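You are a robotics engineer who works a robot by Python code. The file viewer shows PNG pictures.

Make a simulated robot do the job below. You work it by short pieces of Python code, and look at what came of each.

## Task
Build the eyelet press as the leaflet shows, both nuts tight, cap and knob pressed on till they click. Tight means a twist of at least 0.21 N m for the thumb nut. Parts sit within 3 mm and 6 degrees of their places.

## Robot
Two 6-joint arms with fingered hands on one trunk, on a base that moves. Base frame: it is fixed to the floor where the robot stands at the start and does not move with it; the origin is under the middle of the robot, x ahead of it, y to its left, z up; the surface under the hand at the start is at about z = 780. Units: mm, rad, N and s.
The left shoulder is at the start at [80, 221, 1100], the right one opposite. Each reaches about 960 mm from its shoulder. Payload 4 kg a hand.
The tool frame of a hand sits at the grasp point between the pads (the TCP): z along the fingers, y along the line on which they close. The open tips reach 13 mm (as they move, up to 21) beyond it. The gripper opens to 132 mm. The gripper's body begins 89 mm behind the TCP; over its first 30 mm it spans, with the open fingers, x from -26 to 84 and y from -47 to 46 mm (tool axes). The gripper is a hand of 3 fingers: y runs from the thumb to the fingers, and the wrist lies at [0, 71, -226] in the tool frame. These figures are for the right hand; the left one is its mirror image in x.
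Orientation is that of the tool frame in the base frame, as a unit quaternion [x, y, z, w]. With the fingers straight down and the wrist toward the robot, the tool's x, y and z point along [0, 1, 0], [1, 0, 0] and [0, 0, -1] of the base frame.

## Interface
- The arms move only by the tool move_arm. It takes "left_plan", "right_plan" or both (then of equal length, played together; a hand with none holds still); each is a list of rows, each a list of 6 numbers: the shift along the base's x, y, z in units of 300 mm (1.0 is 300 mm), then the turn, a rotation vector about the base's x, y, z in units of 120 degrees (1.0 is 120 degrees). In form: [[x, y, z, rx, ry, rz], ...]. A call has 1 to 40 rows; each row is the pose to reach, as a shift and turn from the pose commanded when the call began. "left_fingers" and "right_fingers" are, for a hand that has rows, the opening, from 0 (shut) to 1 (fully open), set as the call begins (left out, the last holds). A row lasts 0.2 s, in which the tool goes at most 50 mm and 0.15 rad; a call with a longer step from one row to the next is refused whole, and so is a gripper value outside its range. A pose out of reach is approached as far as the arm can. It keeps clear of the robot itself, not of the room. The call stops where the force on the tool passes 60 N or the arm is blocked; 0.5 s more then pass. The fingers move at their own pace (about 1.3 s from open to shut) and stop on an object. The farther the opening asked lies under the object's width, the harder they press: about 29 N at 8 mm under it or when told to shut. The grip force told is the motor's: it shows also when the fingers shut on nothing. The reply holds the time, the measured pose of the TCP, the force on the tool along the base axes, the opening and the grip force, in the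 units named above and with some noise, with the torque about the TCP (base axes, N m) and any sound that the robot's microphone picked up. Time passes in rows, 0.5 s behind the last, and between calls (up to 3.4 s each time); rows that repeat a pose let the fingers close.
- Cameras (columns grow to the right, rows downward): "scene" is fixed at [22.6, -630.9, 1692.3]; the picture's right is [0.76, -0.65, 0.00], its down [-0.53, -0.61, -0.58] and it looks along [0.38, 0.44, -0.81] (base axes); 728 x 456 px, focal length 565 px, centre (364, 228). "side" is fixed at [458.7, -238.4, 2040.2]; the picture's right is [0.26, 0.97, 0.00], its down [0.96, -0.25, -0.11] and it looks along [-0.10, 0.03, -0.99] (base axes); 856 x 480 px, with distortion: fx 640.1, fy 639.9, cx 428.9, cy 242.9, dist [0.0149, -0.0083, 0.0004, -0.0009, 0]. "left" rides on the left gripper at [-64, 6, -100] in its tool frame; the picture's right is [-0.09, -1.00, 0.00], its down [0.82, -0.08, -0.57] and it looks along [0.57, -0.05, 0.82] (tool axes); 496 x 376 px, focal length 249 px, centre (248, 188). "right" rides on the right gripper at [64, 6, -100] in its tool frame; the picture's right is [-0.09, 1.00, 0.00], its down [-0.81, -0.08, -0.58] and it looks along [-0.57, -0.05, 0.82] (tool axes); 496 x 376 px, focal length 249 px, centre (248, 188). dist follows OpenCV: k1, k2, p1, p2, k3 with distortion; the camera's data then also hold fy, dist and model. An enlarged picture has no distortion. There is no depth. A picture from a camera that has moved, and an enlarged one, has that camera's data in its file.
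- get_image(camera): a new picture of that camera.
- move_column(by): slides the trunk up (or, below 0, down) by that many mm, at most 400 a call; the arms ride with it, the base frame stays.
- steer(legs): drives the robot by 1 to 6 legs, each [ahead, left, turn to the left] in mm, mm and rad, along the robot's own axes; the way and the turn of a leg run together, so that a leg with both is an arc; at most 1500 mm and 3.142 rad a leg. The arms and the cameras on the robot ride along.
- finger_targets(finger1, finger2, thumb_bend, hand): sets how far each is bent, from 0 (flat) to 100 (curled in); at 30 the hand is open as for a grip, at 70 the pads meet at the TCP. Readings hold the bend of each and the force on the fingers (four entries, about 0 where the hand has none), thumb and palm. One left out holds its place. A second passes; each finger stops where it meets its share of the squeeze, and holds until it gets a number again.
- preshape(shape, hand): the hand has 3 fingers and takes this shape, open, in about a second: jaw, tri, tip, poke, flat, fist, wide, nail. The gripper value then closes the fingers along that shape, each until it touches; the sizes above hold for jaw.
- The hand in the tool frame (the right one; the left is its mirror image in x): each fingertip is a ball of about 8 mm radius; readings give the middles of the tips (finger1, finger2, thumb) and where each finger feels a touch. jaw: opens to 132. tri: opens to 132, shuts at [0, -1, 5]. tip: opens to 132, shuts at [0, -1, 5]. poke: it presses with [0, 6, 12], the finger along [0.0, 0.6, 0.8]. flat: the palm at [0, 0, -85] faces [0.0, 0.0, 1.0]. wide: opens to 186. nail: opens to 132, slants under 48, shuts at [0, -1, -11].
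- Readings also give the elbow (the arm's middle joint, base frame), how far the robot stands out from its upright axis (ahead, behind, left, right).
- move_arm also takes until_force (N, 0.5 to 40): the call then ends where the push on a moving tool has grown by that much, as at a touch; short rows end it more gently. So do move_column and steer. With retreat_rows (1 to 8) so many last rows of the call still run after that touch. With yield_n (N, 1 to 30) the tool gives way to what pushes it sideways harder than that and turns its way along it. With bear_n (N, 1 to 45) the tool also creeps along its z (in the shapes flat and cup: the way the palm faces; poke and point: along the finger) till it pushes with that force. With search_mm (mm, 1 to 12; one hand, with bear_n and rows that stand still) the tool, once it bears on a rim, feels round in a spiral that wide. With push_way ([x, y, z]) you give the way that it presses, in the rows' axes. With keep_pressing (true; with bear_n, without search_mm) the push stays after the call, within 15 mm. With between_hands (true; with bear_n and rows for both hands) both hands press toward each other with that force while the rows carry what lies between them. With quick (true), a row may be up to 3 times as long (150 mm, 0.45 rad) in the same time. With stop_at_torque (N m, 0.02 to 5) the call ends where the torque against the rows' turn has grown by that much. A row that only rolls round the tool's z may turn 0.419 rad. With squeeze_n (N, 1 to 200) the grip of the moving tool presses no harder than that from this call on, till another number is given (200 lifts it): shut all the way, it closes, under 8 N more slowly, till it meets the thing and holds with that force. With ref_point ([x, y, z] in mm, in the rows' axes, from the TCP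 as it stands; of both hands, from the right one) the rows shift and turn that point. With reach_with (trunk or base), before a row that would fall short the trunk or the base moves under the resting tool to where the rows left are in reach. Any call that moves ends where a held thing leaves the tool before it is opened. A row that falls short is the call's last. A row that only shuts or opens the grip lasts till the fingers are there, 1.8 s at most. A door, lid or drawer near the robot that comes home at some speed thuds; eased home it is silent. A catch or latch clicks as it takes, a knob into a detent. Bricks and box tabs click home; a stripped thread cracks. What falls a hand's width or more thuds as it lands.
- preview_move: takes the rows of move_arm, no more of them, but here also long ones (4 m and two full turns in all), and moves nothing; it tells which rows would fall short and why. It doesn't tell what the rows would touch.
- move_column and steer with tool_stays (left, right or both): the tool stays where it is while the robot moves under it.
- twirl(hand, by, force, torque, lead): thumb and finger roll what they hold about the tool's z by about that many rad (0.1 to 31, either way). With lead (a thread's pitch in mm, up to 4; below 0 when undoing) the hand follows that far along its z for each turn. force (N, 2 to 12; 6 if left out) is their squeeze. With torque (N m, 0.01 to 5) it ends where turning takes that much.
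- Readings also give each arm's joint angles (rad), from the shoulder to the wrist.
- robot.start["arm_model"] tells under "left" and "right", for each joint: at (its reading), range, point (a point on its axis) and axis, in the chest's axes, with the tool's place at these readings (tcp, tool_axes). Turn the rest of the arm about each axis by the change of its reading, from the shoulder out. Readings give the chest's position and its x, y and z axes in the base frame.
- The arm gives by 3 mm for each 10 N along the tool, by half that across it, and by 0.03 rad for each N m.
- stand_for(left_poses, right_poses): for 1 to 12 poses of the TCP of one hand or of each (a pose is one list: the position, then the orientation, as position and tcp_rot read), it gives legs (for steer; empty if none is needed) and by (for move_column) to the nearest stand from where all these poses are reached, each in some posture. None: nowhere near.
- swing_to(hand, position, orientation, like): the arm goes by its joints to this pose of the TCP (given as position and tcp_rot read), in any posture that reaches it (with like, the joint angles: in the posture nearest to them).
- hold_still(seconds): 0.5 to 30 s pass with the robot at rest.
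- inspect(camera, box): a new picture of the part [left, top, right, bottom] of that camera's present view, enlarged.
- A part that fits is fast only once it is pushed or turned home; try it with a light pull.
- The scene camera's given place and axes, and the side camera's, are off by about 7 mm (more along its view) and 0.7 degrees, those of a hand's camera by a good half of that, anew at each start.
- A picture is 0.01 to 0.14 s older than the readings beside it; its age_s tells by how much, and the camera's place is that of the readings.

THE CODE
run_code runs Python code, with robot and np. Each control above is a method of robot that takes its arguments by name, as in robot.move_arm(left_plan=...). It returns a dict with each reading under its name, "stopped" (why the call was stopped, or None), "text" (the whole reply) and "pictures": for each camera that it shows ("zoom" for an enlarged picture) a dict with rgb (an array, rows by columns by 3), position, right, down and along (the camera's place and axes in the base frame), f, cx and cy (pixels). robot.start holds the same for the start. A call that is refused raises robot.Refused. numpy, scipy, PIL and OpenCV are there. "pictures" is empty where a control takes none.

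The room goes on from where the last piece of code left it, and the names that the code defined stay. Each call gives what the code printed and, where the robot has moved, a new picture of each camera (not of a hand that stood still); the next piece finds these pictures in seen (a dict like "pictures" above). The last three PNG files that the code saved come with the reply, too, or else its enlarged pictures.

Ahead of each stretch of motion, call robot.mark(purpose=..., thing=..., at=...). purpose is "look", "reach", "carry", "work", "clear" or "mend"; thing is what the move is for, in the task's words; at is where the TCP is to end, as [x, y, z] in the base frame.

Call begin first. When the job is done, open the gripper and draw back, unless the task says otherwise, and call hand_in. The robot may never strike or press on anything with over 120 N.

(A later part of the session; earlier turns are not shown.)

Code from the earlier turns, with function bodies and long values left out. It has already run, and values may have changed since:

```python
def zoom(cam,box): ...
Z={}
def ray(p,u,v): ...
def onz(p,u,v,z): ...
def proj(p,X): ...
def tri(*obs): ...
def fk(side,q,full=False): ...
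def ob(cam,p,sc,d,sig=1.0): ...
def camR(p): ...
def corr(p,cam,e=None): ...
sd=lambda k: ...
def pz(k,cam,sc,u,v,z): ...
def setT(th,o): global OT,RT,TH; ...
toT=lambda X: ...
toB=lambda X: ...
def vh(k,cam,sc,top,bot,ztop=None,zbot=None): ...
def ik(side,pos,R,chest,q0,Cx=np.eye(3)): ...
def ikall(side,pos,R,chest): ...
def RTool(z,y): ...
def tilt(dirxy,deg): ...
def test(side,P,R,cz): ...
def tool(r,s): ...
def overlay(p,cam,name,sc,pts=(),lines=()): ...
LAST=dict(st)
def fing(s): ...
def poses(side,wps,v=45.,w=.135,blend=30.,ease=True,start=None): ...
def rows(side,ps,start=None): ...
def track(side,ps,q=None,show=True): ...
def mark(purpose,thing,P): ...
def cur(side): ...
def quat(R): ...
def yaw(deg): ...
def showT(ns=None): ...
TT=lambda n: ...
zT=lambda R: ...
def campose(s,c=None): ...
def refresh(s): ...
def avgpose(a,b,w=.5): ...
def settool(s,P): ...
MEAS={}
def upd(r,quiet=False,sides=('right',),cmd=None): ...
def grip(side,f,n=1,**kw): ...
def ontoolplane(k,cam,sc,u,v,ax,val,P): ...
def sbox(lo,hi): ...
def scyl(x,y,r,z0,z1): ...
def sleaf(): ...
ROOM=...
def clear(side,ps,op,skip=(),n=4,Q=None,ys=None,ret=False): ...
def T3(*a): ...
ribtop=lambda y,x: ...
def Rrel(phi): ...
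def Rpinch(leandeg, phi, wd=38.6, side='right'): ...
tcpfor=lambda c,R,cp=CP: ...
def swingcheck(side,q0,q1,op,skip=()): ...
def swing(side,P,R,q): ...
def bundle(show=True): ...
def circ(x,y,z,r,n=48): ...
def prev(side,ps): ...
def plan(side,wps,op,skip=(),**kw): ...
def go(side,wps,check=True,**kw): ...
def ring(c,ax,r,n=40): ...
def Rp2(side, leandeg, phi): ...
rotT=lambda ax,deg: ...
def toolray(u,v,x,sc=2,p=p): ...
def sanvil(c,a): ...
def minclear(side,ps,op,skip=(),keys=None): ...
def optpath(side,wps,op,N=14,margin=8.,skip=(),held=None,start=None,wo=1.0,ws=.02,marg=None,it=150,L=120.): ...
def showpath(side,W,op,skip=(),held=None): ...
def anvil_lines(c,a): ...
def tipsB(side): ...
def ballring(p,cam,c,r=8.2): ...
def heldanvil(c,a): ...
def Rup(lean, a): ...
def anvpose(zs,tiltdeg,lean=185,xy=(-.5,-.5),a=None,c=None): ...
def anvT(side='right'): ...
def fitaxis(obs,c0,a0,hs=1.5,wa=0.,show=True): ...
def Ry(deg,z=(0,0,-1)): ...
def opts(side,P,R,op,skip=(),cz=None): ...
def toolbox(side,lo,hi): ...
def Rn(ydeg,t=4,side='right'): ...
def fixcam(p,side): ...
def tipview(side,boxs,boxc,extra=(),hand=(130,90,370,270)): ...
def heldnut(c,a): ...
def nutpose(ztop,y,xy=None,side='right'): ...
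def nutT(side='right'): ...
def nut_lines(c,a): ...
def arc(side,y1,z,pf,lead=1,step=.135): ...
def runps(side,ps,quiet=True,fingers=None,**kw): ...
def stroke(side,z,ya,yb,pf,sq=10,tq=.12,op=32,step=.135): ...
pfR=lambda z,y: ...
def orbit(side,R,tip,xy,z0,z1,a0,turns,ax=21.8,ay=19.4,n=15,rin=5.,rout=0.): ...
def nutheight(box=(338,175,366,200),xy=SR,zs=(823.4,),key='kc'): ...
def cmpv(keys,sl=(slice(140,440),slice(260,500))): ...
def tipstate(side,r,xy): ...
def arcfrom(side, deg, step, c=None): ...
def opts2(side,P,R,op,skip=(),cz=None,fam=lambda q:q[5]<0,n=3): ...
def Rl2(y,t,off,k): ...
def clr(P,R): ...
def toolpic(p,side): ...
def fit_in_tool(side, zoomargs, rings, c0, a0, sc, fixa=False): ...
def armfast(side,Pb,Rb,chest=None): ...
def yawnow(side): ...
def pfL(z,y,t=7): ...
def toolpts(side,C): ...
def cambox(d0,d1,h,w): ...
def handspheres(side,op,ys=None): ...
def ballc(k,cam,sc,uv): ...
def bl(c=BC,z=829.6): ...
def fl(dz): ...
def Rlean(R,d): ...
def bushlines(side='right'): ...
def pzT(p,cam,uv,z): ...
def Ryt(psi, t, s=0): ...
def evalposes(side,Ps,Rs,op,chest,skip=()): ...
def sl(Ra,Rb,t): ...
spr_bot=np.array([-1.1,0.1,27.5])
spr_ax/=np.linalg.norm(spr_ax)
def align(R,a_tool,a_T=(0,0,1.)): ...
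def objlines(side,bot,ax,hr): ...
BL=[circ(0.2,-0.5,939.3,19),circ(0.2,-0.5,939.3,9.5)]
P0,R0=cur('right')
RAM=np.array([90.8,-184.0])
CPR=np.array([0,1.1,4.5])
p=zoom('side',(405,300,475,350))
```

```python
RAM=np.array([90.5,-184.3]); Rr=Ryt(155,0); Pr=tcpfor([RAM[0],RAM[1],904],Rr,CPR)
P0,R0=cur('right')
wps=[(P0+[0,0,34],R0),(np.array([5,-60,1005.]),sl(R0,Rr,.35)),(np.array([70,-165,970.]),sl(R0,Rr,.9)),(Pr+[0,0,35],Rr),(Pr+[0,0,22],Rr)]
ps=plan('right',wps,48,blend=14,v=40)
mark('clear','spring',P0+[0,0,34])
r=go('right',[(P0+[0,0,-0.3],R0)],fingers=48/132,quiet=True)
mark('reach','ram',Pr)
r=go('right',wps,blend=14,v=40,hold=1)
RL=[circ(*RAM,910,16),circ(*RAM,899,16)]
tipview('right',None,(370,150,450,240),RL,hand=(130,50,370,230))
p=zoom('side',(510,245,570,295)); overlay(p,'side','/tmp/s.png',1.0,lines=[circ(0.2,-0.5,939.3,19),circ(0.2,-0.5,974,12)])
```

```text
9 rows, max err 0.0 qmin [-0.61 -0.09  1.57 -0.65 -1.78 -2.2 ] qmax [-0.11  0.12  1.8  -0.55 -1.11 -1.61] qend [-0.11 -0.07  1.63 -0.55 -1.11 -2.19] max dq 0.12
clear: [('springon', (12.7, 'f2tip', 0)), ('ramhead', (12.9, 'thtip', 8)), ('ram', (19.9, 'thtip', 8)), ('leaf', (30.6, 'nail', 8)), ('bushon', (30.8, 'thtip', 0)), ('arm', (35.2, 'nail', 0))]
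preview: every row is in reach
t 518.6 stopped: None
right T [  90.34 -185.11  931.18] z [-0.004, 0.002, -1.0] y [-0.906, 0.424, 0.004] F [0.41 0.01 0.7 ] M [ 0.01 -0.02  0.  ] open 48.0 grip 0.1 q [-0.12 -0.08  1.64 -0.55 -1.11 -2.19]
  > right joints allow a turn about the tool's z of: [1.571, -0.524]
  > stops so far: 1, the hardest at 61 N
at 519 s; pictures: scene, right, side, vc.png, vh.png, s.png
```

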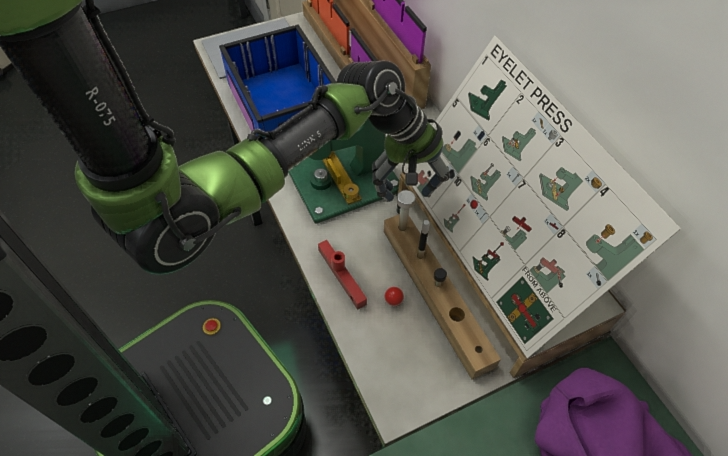

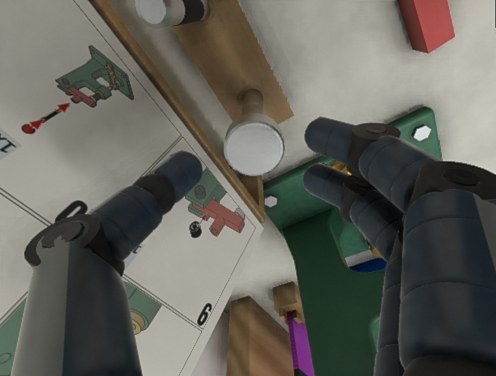

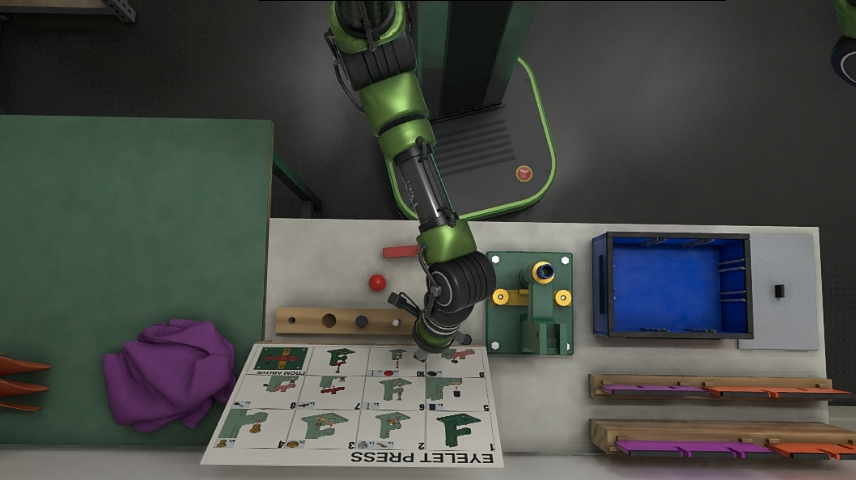

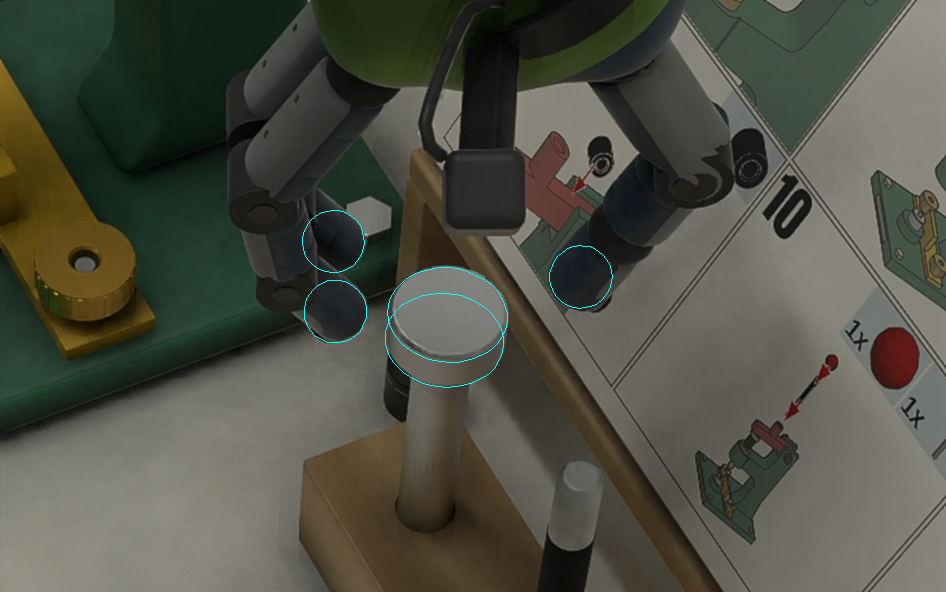

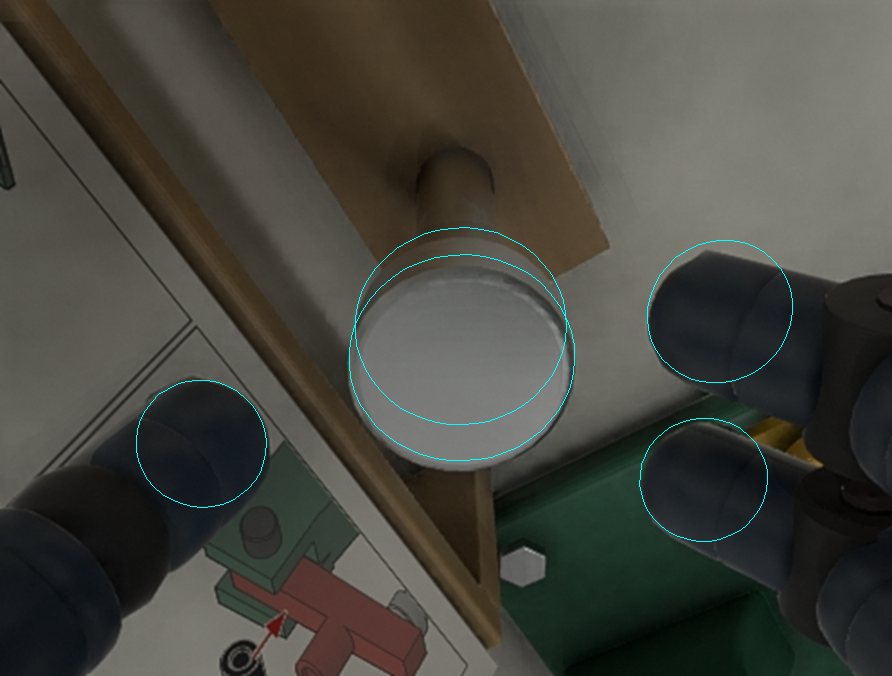

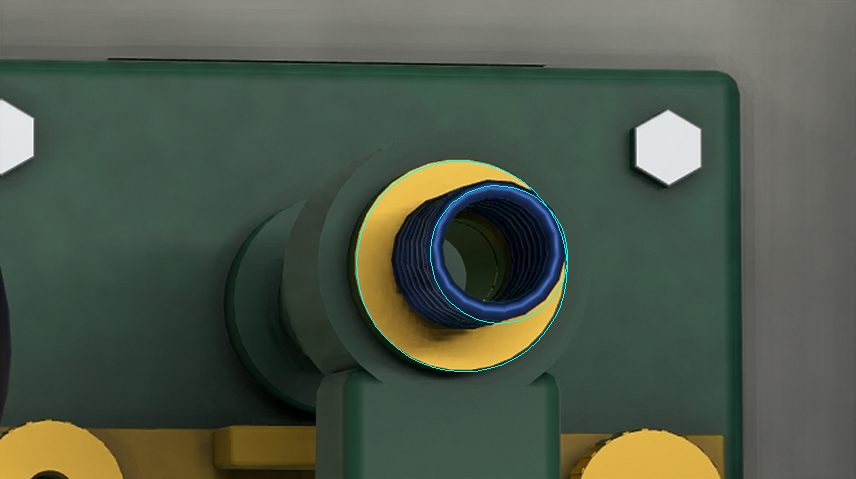

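```python
r=go('right',[(Pr+[0,0,-0.5],Rr)],v=10,blend=1,quiet=True)
r=grip('right',0,n=3,squeeze_n=14)
print([toT(t) for t in tipsB('right')])
tipview('right',None,(370,150,450,240),RL,hand=(130,60,370,240))
```

```text
t 521.9 stopped: None
right T [  93.15 -183.64  907.81] z [-0.003, 0.002, -1.0] y [-0.906, 0.423, 0.003] F [-1.01 -0.48 -0.9 ] M [-0.06  0.03  0.02] open 25.0 grip 9.3 q [-0.12 -0.06  1.56 -0.57 -1.05 -2.14]
  > right_mean force: [0.02, 0.24, -0.05]
  > right_touch: [[7.6, 16.9, 4.8], [-7.7, 15.2, 4.6], [1.3, -12.8, 4.0]]
  > right joints allow a turn about the tool's z of: [1.745, -0.524]
  > stops so far: 1, the hardest at 61 N
right bend [62.0, 63.0, 63.0] ff [5.4, 4.2, 0.0, 0.0, 9.0, 0.0] tips [[11.2, 21.8, 4.9], [-12.2, 20.9, 4.8], [-0.4, -20.4, 4.1]]
[array([  67.9 , -185.07,  903.14]), array([  78.62, -164.25,  903.24]), array([ 111.05, -192.41,  903.87])]
at 522 s; pictures: scene, right, side, vc.png, vh.png
```

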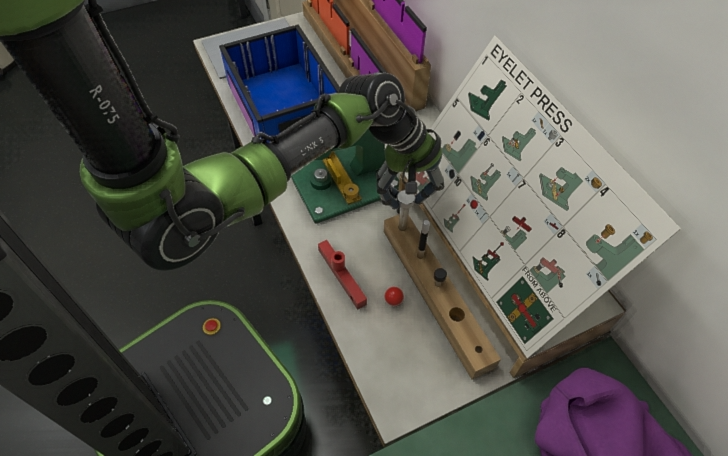

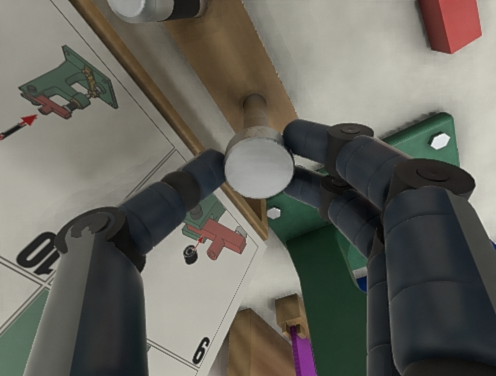

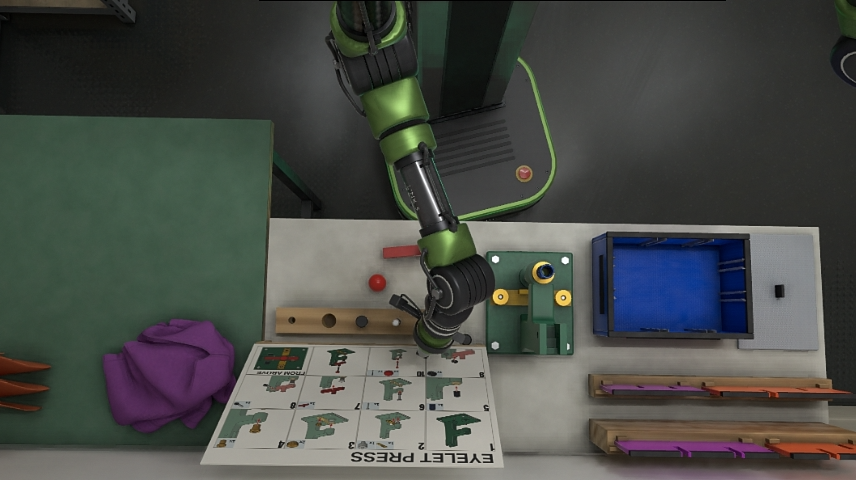

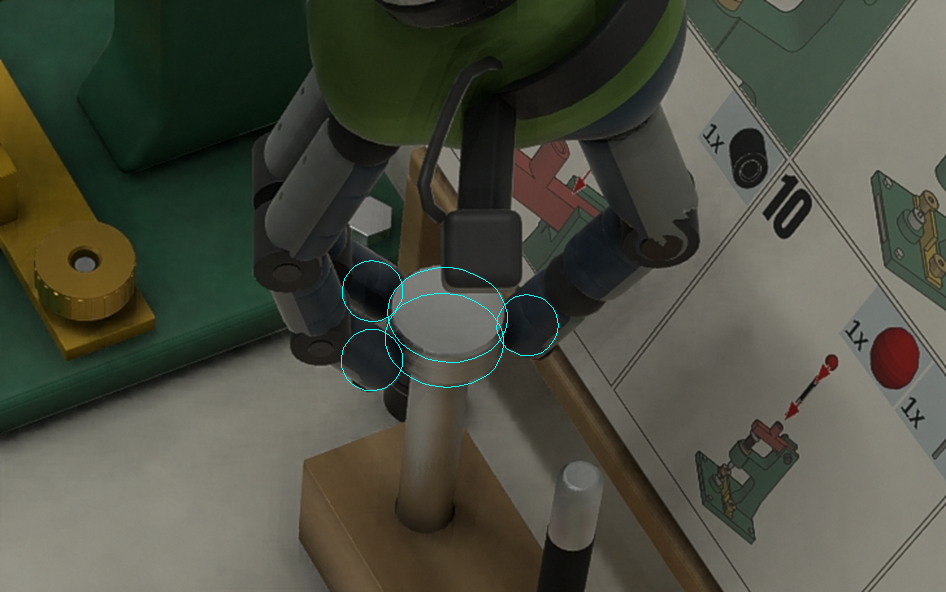

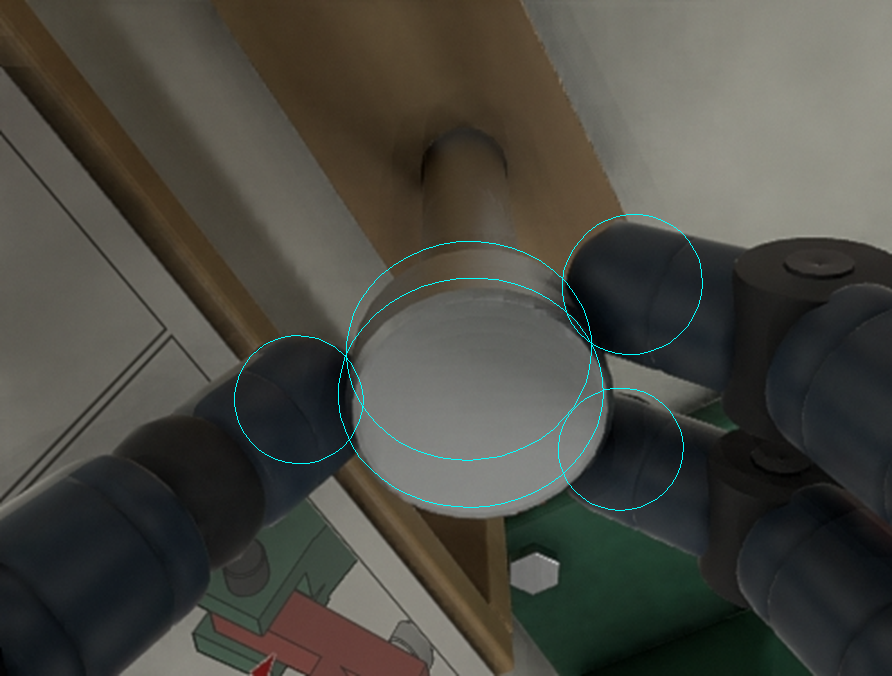

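```python
P0,R0=cur('right'); ROOM.pop('ram',None); ROOM.pop('ramhead',None)
mark('carry','ram',[0,0,985])
r=go('right',[(P0+[0,0,12],R0)],v=4,blend=1,ease=False,squeeze_n=19,hold=1); fing('right')
ff=LAST['right_finger forces']; F=RT.T@np.array(LAST['right_force'])
if ff[4]>6 and np.linalg.norm(F[:2])<3 and F[2]>-6:
    r=go('right',[(P0+[0,0,52],R0)],v=7,blend=1,hold=1); fing('right')
P,R=cur('right')
p=zoom('scene',(365,160,455,250)); Z['c_ram2']=p; overlay(p,'scene','/tmp/c.png',1.6,lines=[circ(*RAM,899+P[2]-P0[2],16),circ(*RAM,820.3,8)])
p=fixcam(zoom('right',(170,40,350,200)),'right'); Z['h_ram2']=p; overlay(p,'right','/tmp/h.png',1.8,lines=[circ(*RAM,899+P[2]-P0[2],16),circ(*RAM,820.3,8)])
```

```text
t 523.0 stopped: None
right T [  91.99 -183.93  919.52] z [-0.002, 0.001, -1.0] y [-0.906, 0.424, 0.002] F [ 0.69  0.5  -1.9 ] M [ 0.03 -0.02  0.02] open 24.2 grip 19.2 q [-0.12 -0.07  1.6  -0.56 -1.08 -2.16]
  > right_touch: [[7.8, 17.2, 5.3], [-9.6, 14.8, 5.0], [1.2, -13.2, 3.7]]
  > right joints allow a turn about the tool's z of: [1.571, -0.524]
  > stops so far: 1, the hardest at 61 N
right bend [62.0, 63.0, 63.0] ff [9.4, 8.5, 0.1, 0.0, 16.1, 0.1] tips [[12.4, 21.5, 4.7], [-12.2, 20.9, 4.8], [0.0, -19.6, 2.8]]
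t 525.0 stopped: None
right T [  92.99 -184.55  960.87] z [-0.002, 0.001, -1.0] y [-0.906, 0.423, 0.002] F [ 0.55  0.26 -3.  ] M [ 0.01  0.   -0.01] open 24.6 grip 18.6 q [-0.12 -0.08  1.73 -0.53 -1.19 -2.23]
  > right_touch: [[9.2, 17.5, 5.3], [-8.1, 15.0, 5.1], [0.2, -12.7, 2.9]]
  > right joints allow a turn about the tool's z of: [1.396, -0.524]
  > stops so far: 1, the hardest at 61 N
right bend [62.0, 63.0, 63.0] ff [10.0, 8.8, 0.0, 0.1, 16.9, 0.1] tips [[12.4, 21.5, 4.7], [-12.2, 20.9, 4.8], [0.0, -19.6, 2.8]]
at 525 s; pictures: scene, right, side, c.png, h.png
```

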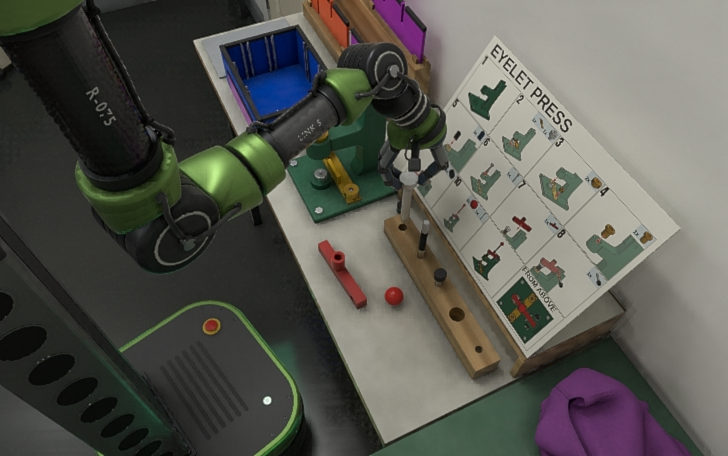

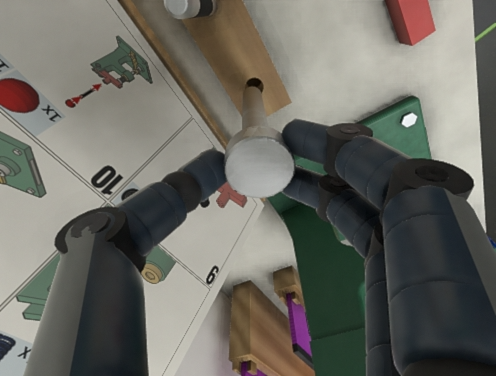

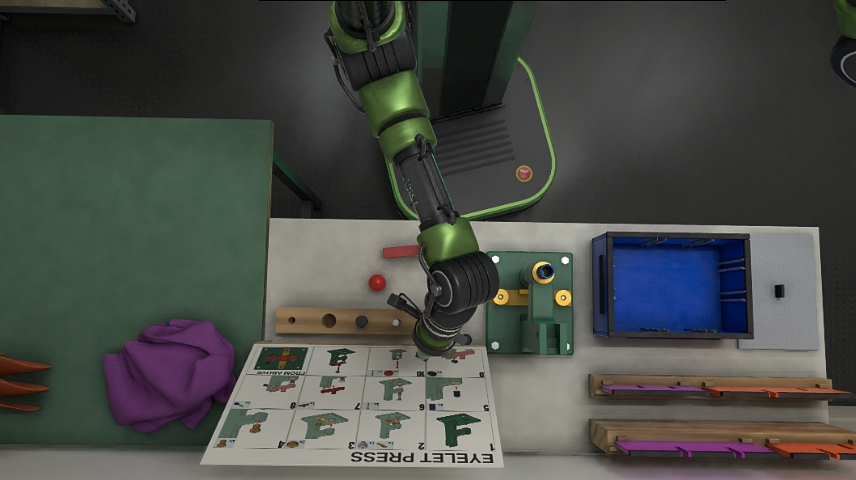

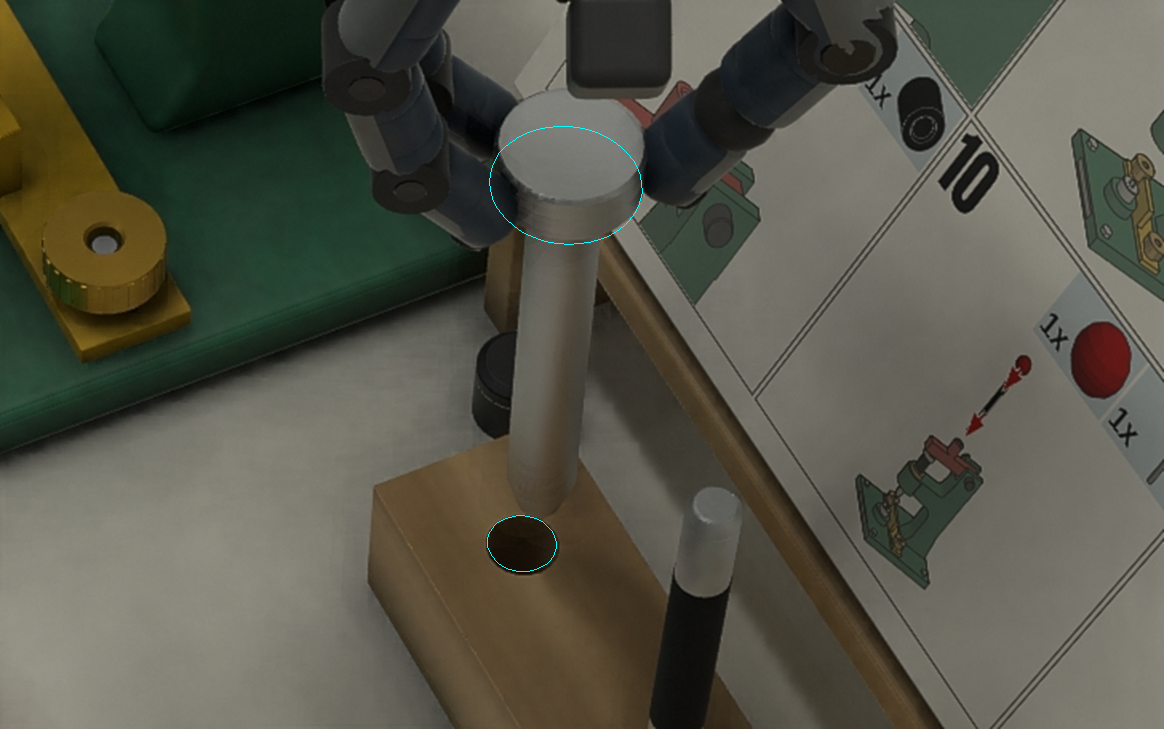

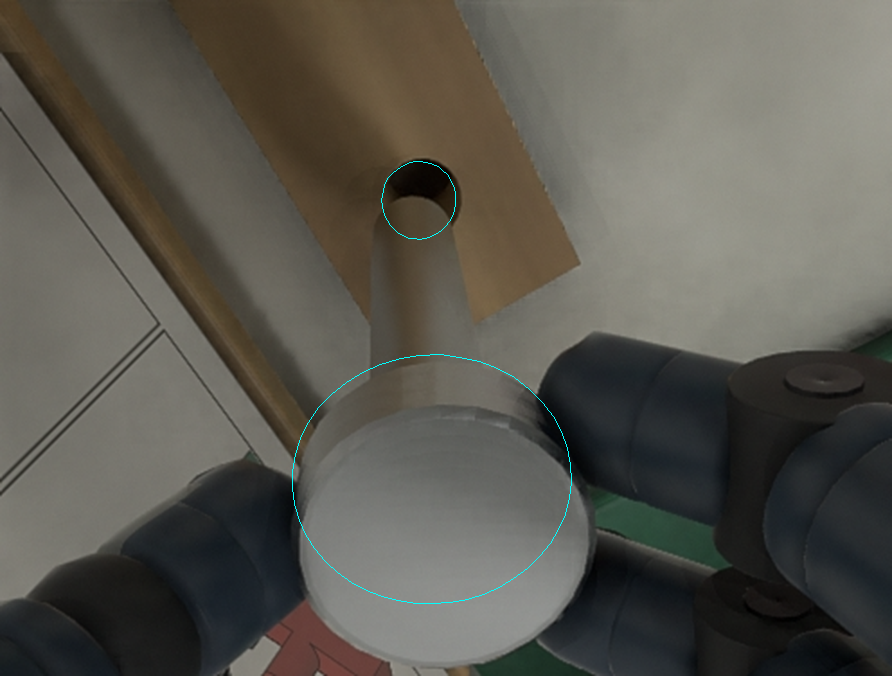

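```python
ram_tip=np.array([0,-1.3,122.]); ram_ax=np.array([0,0.0245,-1.]); ram_ax/=np.linalg.norm(ram_ax)
Rq=align(Ryt(157,0),ram_ax); Pq=tcpfor([0,-0.5,986],Rq,ram_tip); print(Pq)
HR=(np.array([ram_tip+ram_ax*h for h in np.arange(5,115,12)]),np.full(10,8.5))
P0,R0=cur('right')
wps=[(P0+[-6,4,45],R0),(np.array([45,-120,1085.]),sl(R0,Rq,.5)),(Pq+[2,-22,12],Rq),(Pq,Rq)]
ps=plan('right',wps,25,blend=18,v=34)
for k,f in ROOM.items():
    X=np.concatenate([toT(HR[0]@R.T+p) for p,R in ps]); d=f(X).min()-8.5
    if d<30: print(k,round(d,1))
r=go('right',wps,blend=18,v=34,hold=2); fing('right')
SPL=[circ(-0.5,-0.7,974,12),circ(-0.5,-0.7,974,9.2)]
def ramlines(): return objlines('right',ram_tip,ram_ax,[(0,5),(10,8),(113,16)])
tipview('right',(515,235,595,300),(275,25,355,140),ramlines()+SPL,hand=(200,50,320,150))
```

```text
[   1.55   -1.16 1108.  ]
10 rows, max err 0.0 qmin [-0.64 -0.08  1.76 -0.67 -1.81 -2.28] qmax [-0.12  0.1   2.06 -0.52 -1.22 -2.08] qend [-0.64  0.1   1.96 -0.67 -1.8  -2.08] max dq 0.1
clear: [('leaf', (61.1, 'th', 0)), ('rod', (63.9, 'nail', 0)), ('fork', (95.9, 'nail', 6)), ('leg', (114.3, 'nail', 0)), ('springon', (118.3, 'nail', 9)), ('col', (122.0, 'nail', 3))]
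preview: every row is in reach
rack 29.7
springon 8.0
t 527.5 stopped: None
right T [   1.41   -2.41 1107.56] z [-0.019, 0.006, -1.0] y [-0.921, 0.389, 0.019] F [-0.04  0.51 -2.3 ] M [-0.02  0.   -0.03] open 24.9 grip 19.0 q [-0.65  0.1   1.98 -0.68 -1.81 -2.08]
  > right_mean force: [0.01, 0.75, -2.57]
  > right_touch: [[9.1, 17.1, 4.9], [-8.9, 15.6, 4.2], [1.2, -12.5, 3.3]]
  > right joints allow a turn about the tool's z of: [0.349, -0.873]
  > stops so far: 1, the hardest at 61 N
right bend [62.0, 63.0, 63.0] ff [9.7, 9.5, 0.0, 0.0, 17.0, 0.1] tips [[12.4, 21.5, 4.7], [-12.1, 19.0, 4.1], [0.0, -19.6, 2.8]]
bottom [  0.12  -1.1  985.85] axis [-0.001, 0.001, 1.0]
at 527 s; pictures: scene, right, side, vs.png, vc.png, vh.png
```

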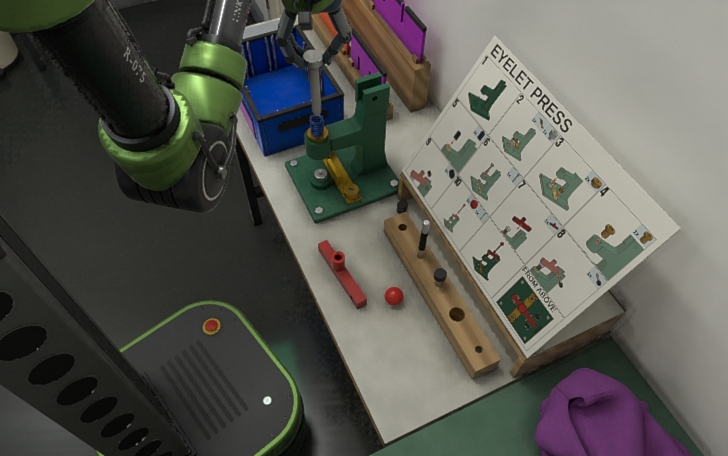

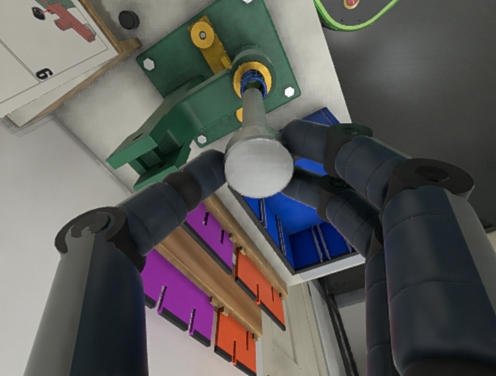

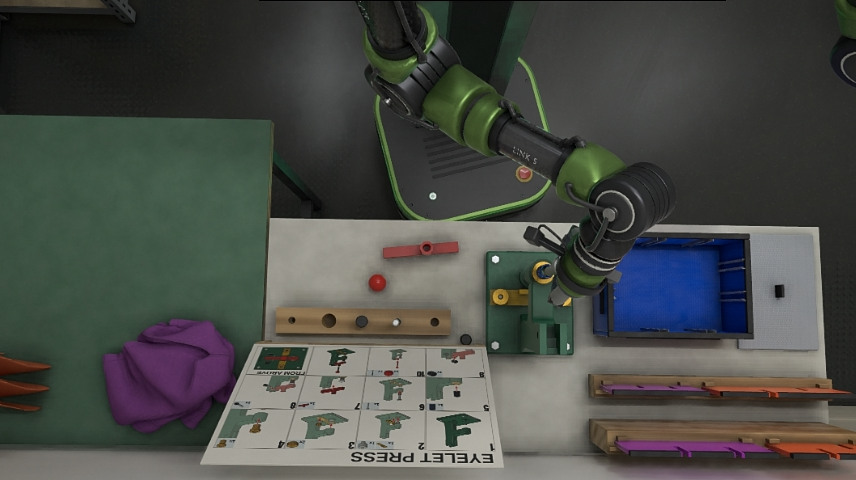

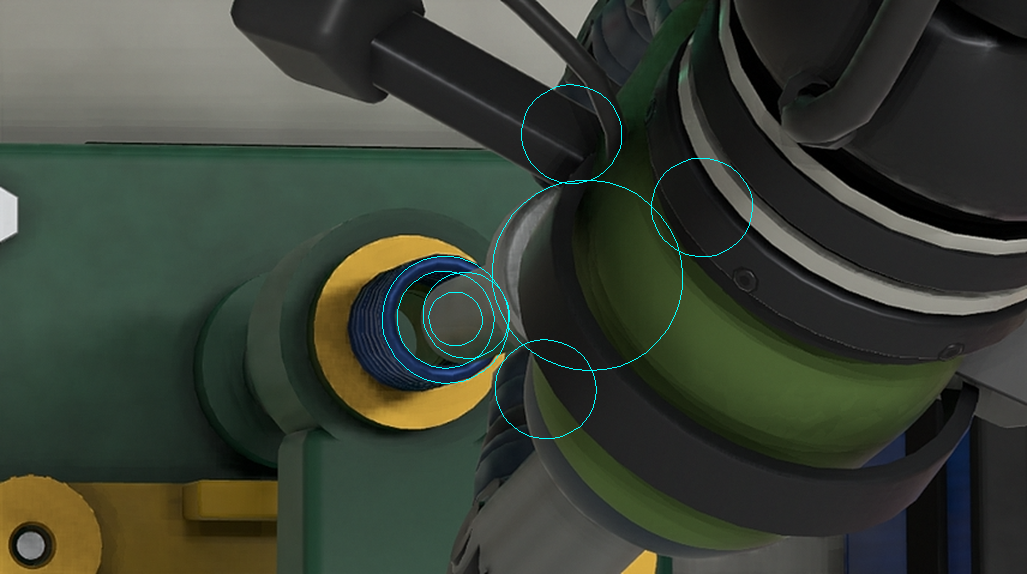

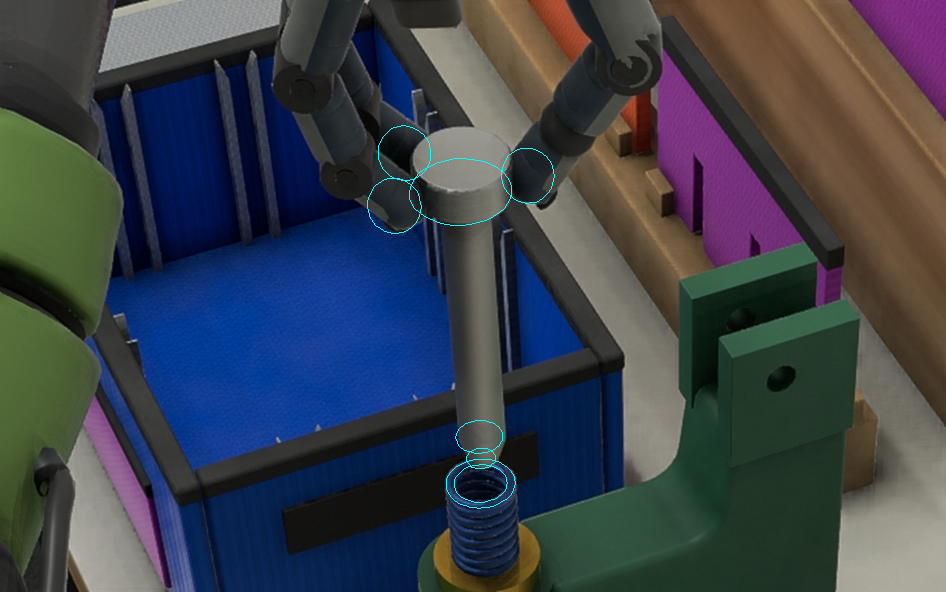

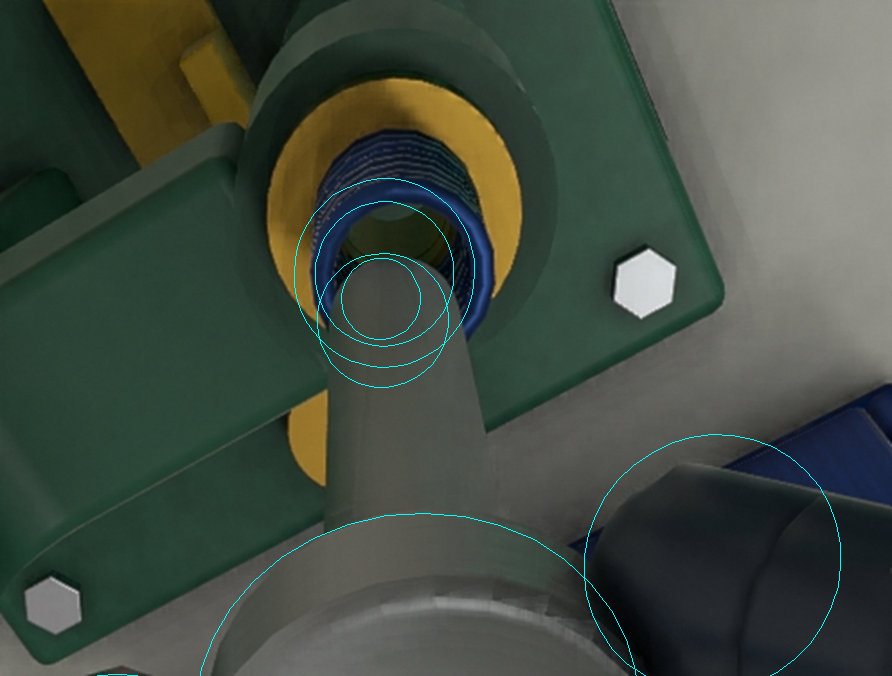

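```python
P0,R0=cur('right')
r=go('right',[(P0+[-0.6,0.7,-8],R0),(P0+[-0.6,0.7,-62],R0)],v=5,blend=1,ease=False,until_force=2.5); fing('right')
tipview('right',(515,235,595,300),(275,45,355,160),ramlines()+SPL,hand=(190,50,330,170))
```

```text
t 530.7 stopped: None
right T [   1.28   -1.59 1046.66] z [-0.019, 0.007, -1.0] y [-0.921, 0.39, 0.02] F [-0.48  0.6  -2.6 ] M [ 0.04 -0.01  0.  ] open 25.0 grip 19.0 q [-0.65  0.05  1.85 -0.66 -1.67 -1.97]
  > right_touch: [[8.4, 16.9, 5.0], [-8.4, 15.2, 3.7], [1.4, -12.2, 2.3]]
  > right joints allow a turn about the tool's z of: [0.524, -1.047]
  > stops so far: 1, the hardest at 61 N
right bend [62.0, 64.0, 63.0] ff [10.1, 9.3, 0.0, 0.0, 17.0, 0.1] tips [[12.4, 21.5, 4.7], [-12.1, 19.0, 4.1], [0.0, -19.6, 2.8]]
bottom [ -0.24  -0.7  924.13] axis [-0.002, 0.002, 1.0]
at 531 s; pictures: scene, right, side, vs.png, vc.png, vh.png
```

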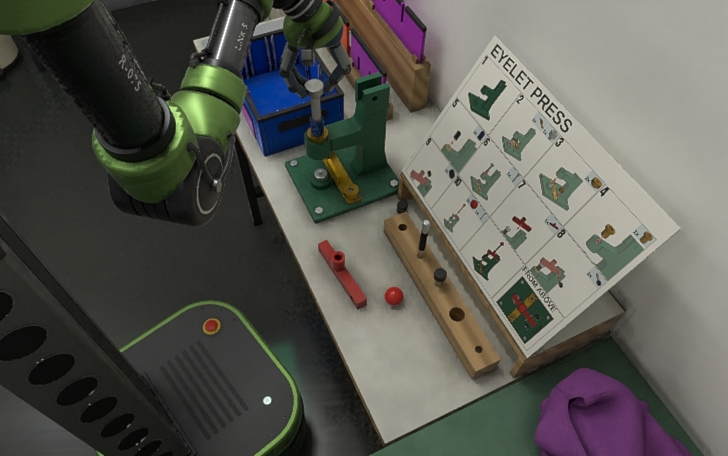

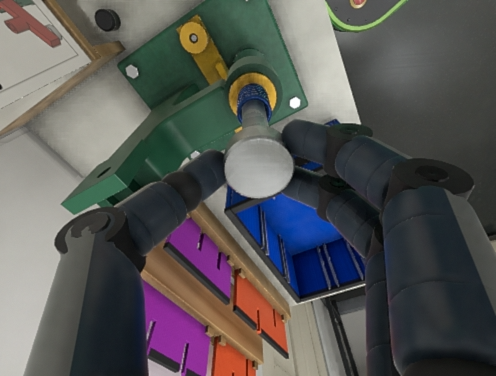

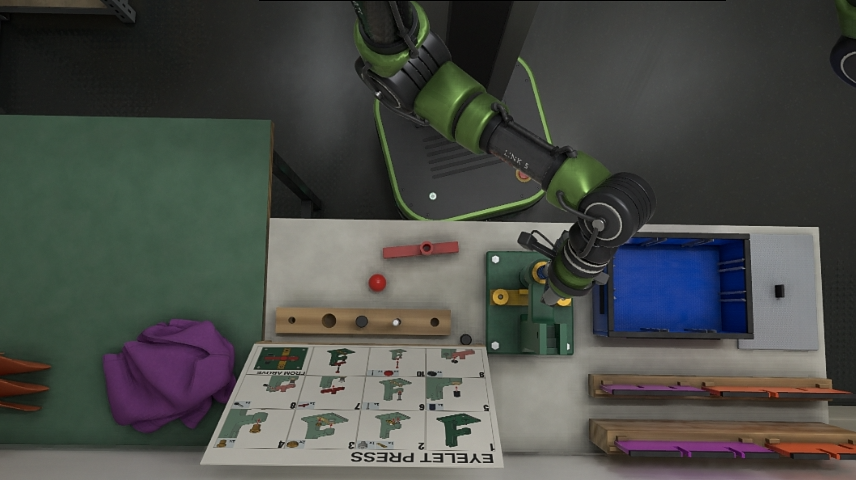

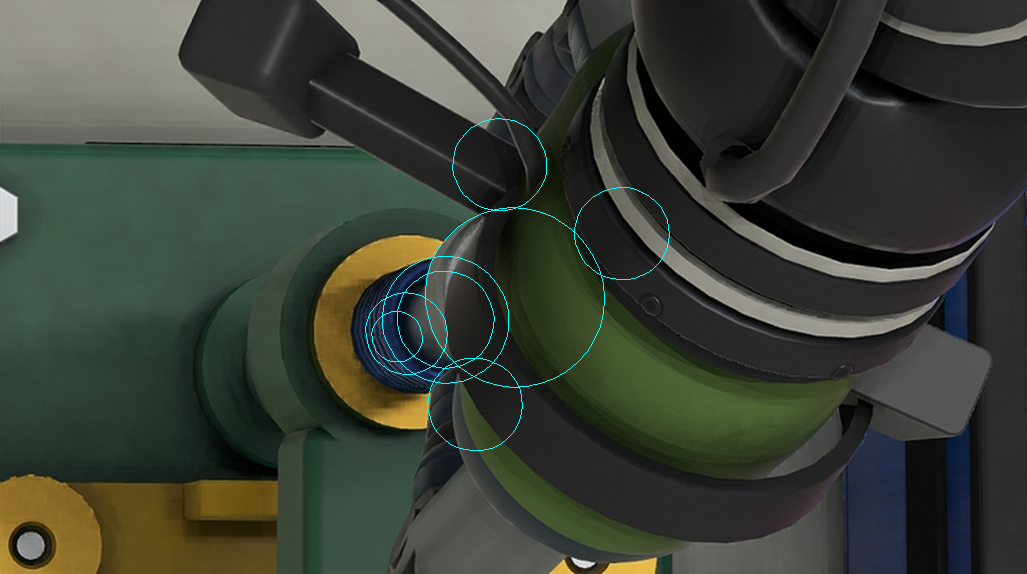

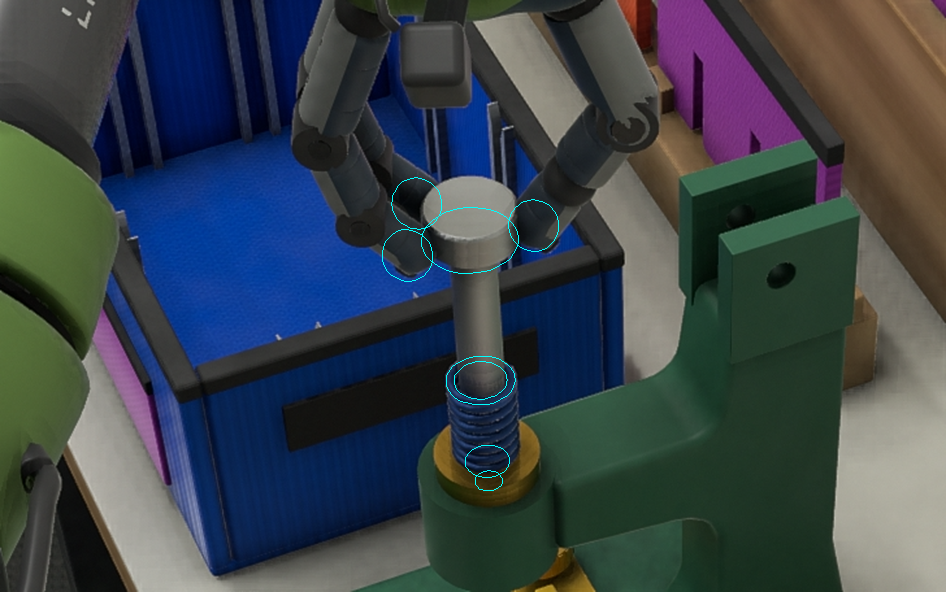

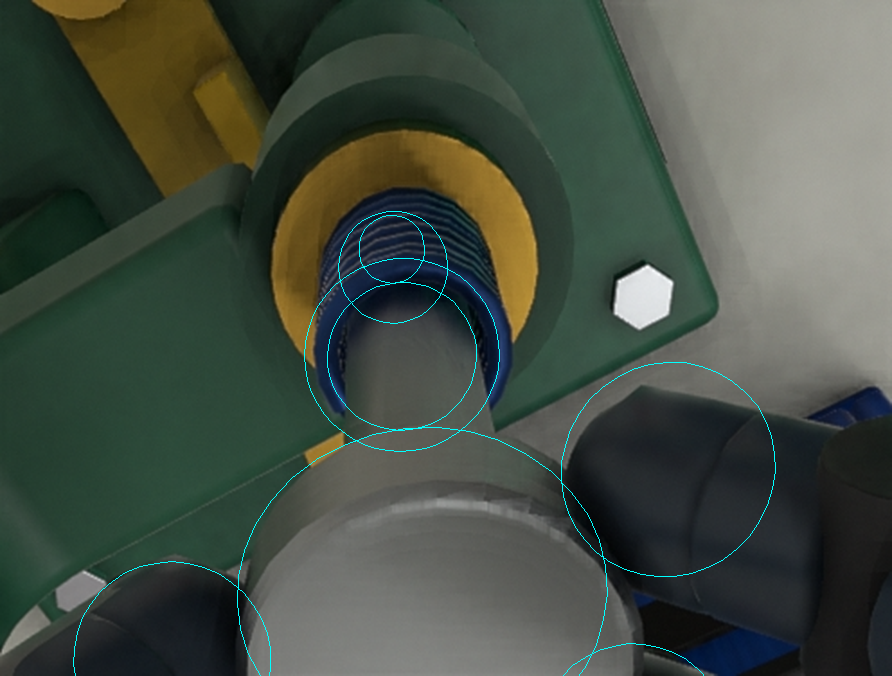

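```python
P0,R0=cur('right')
r=go('right',[(P0+[0,0,-68],R0)],v=5,blend=1,ease=False,until_force=4); fing('right')
tipview('right',None,(275,75,355,190),ramlines()+SPL,hand=(170,70,350,220))
```

```text
t 534.5 stopped: stopped in row 14 (right hand): the force on the tool changed by as much as was asked; the commanded pose now lies on the row's line, as far along as the tool got
right T [  0.99  -0.5  982.71] z [-0.019, 0.007, -1.0] y [-0.921, 0.39, 0.02] F [ 0.03 -0.1   0.1 ] M [-0.03  0.   -0.04] open 25.0 grip 19.0 q [-0.65  0.03  1.68 -0.65 -1.52 -1.85]
  > right_touch: [[9.6, 17.0, 4.6], [-8.9, 15.1, 3.9], [0.9, -12.9, 3.7]]
  > right joints allow a turn about the tool's z of: [0.698, -1.047]
  > stops so far: 1, the hardest at 61 N
  > stopped in row 14 (right hand): the force on the tool changed by as much as was asked; the commanded pose now lies on the row's line, as far along as the tool got
right bend [62.0, 64.0, 63.0] ff [11.1, 9.4, 0.0, 0.0, 18.0, 0.0] tips [[12.4, 21.5, 4.7], [-12.1, 19.0, 4.1], [0.0, -19.6, 2.8]]
bottom [ -0.08  -0.2  860.71] axis [-0.004, 0.003, 1.0]
at 535 s; pictures: scene, right, side, vc.png, vh.png
```

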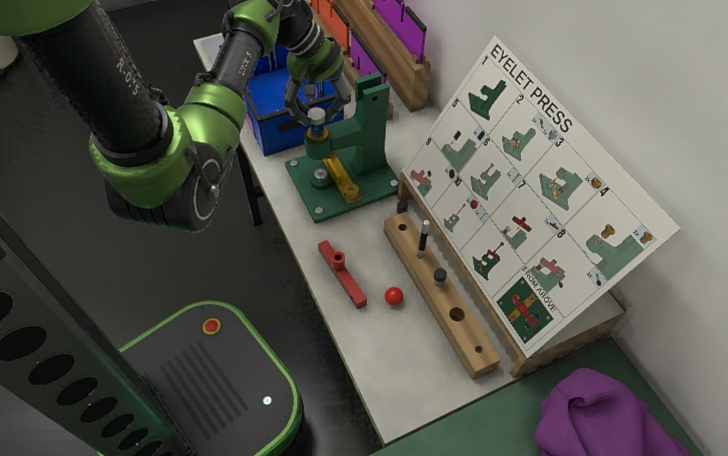

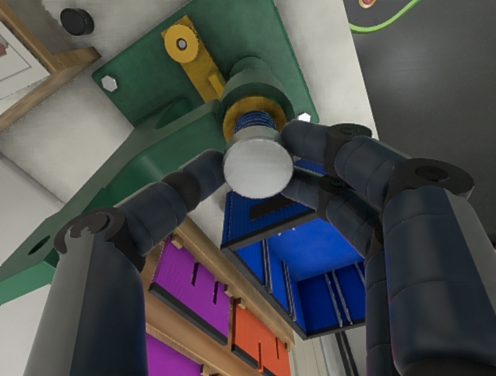

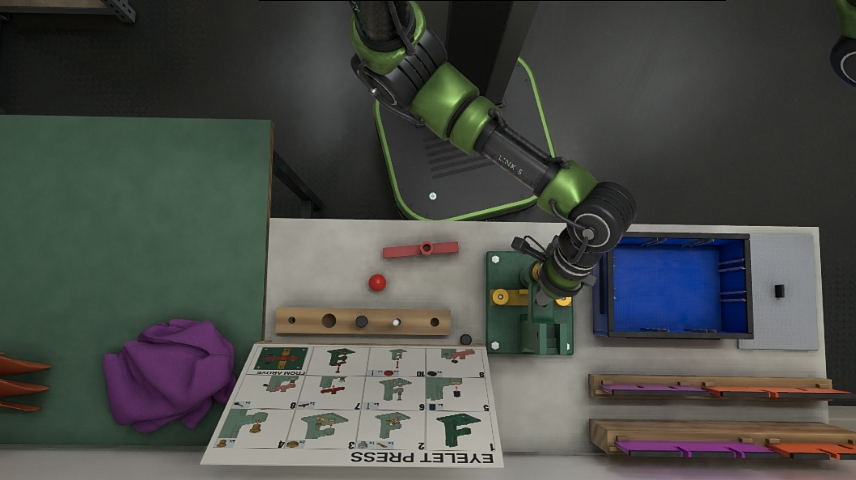

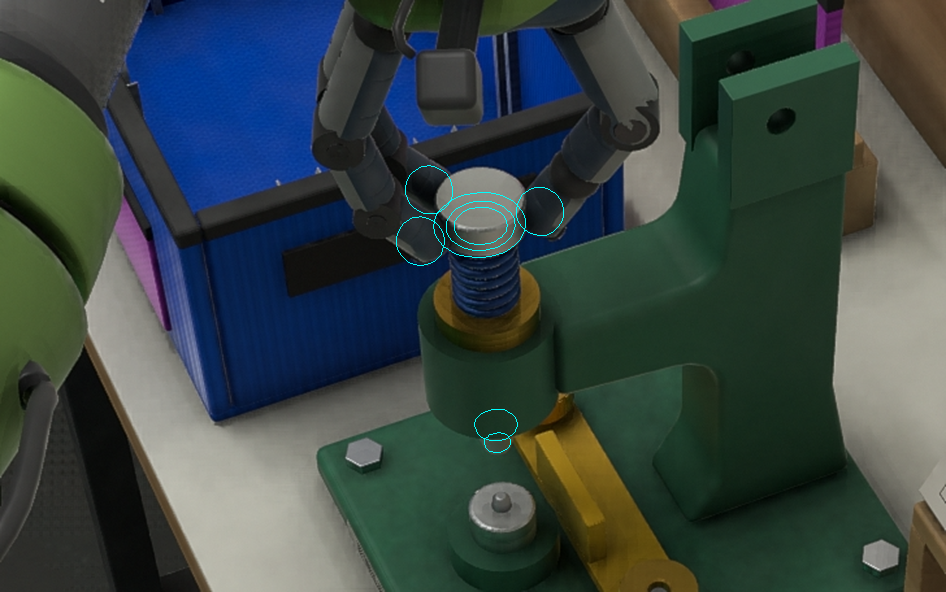

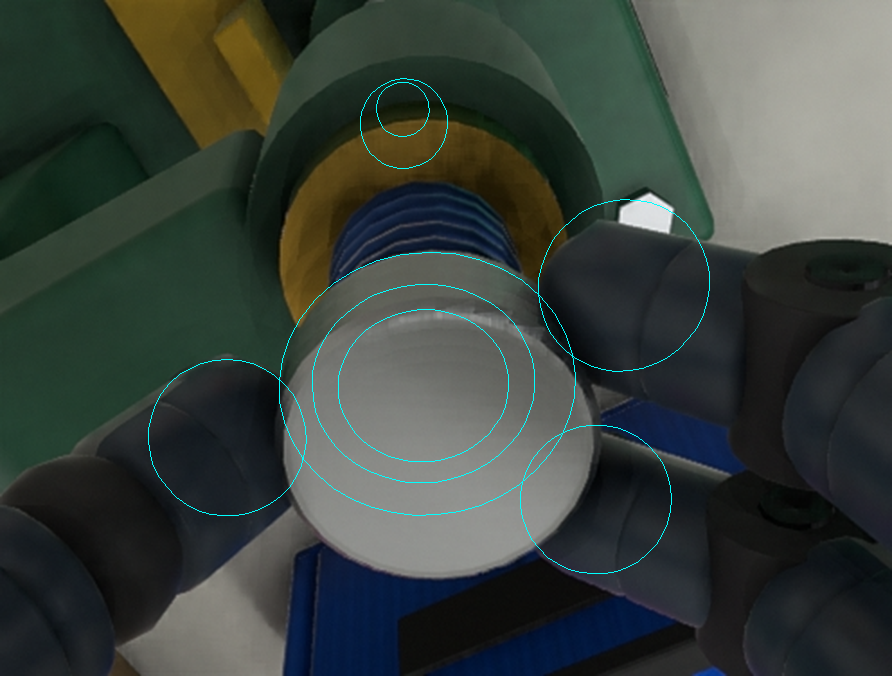

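```python
def boxl(lo,hi):
    x0,y0,z0=lo;x1,y1,z1=hi
    return [toB(np.array(a,float)) for a in ([[x0,y0,z1],[x1,y0,z1],[x1,y1,z1],[x0,y1,z1],[x0,y0,z1]],[[x0,y0,z0],[x1,y0,z0],[x1,y1,z0],[x0,y1,z0],[x0,y0,z0]],[[x0,y0,z0],[x0,y0,z1]],[[x1,y0,z0],[x1,y0,z1]],[[x0,y1,z0],[x0,y1,z1]])]
FL=boxl((86,-21.5,989),(135,-10.8,1016.6))+boxl((86,10.8,989),(135,21.5,1016.6))+[ring(np.array([104.5,-21.5,1000.6]),[0,1,0],5.5),ring(np.array([104.5,10.8,1000.6]),[0,1,0],5.5)]
p=zoom('scene',(345,68,405,118)); Z['c_fork']=p; overlay(p,'scene','/tmp/c.png',1.7,lines=FL)
p=zoom('side',(510,305,585,360)); Z['s_fork']=p; overlay(p,'side','/tmp/s.png',1.4,lines=FL)
p=zoom('scene',(305,235,385,315)); Z['c_lev']=p; overlay(p,'scene','/tmp/l.png',1.8)
```

```text
at 535 s; pictures: c.png, s.png, l.png
```

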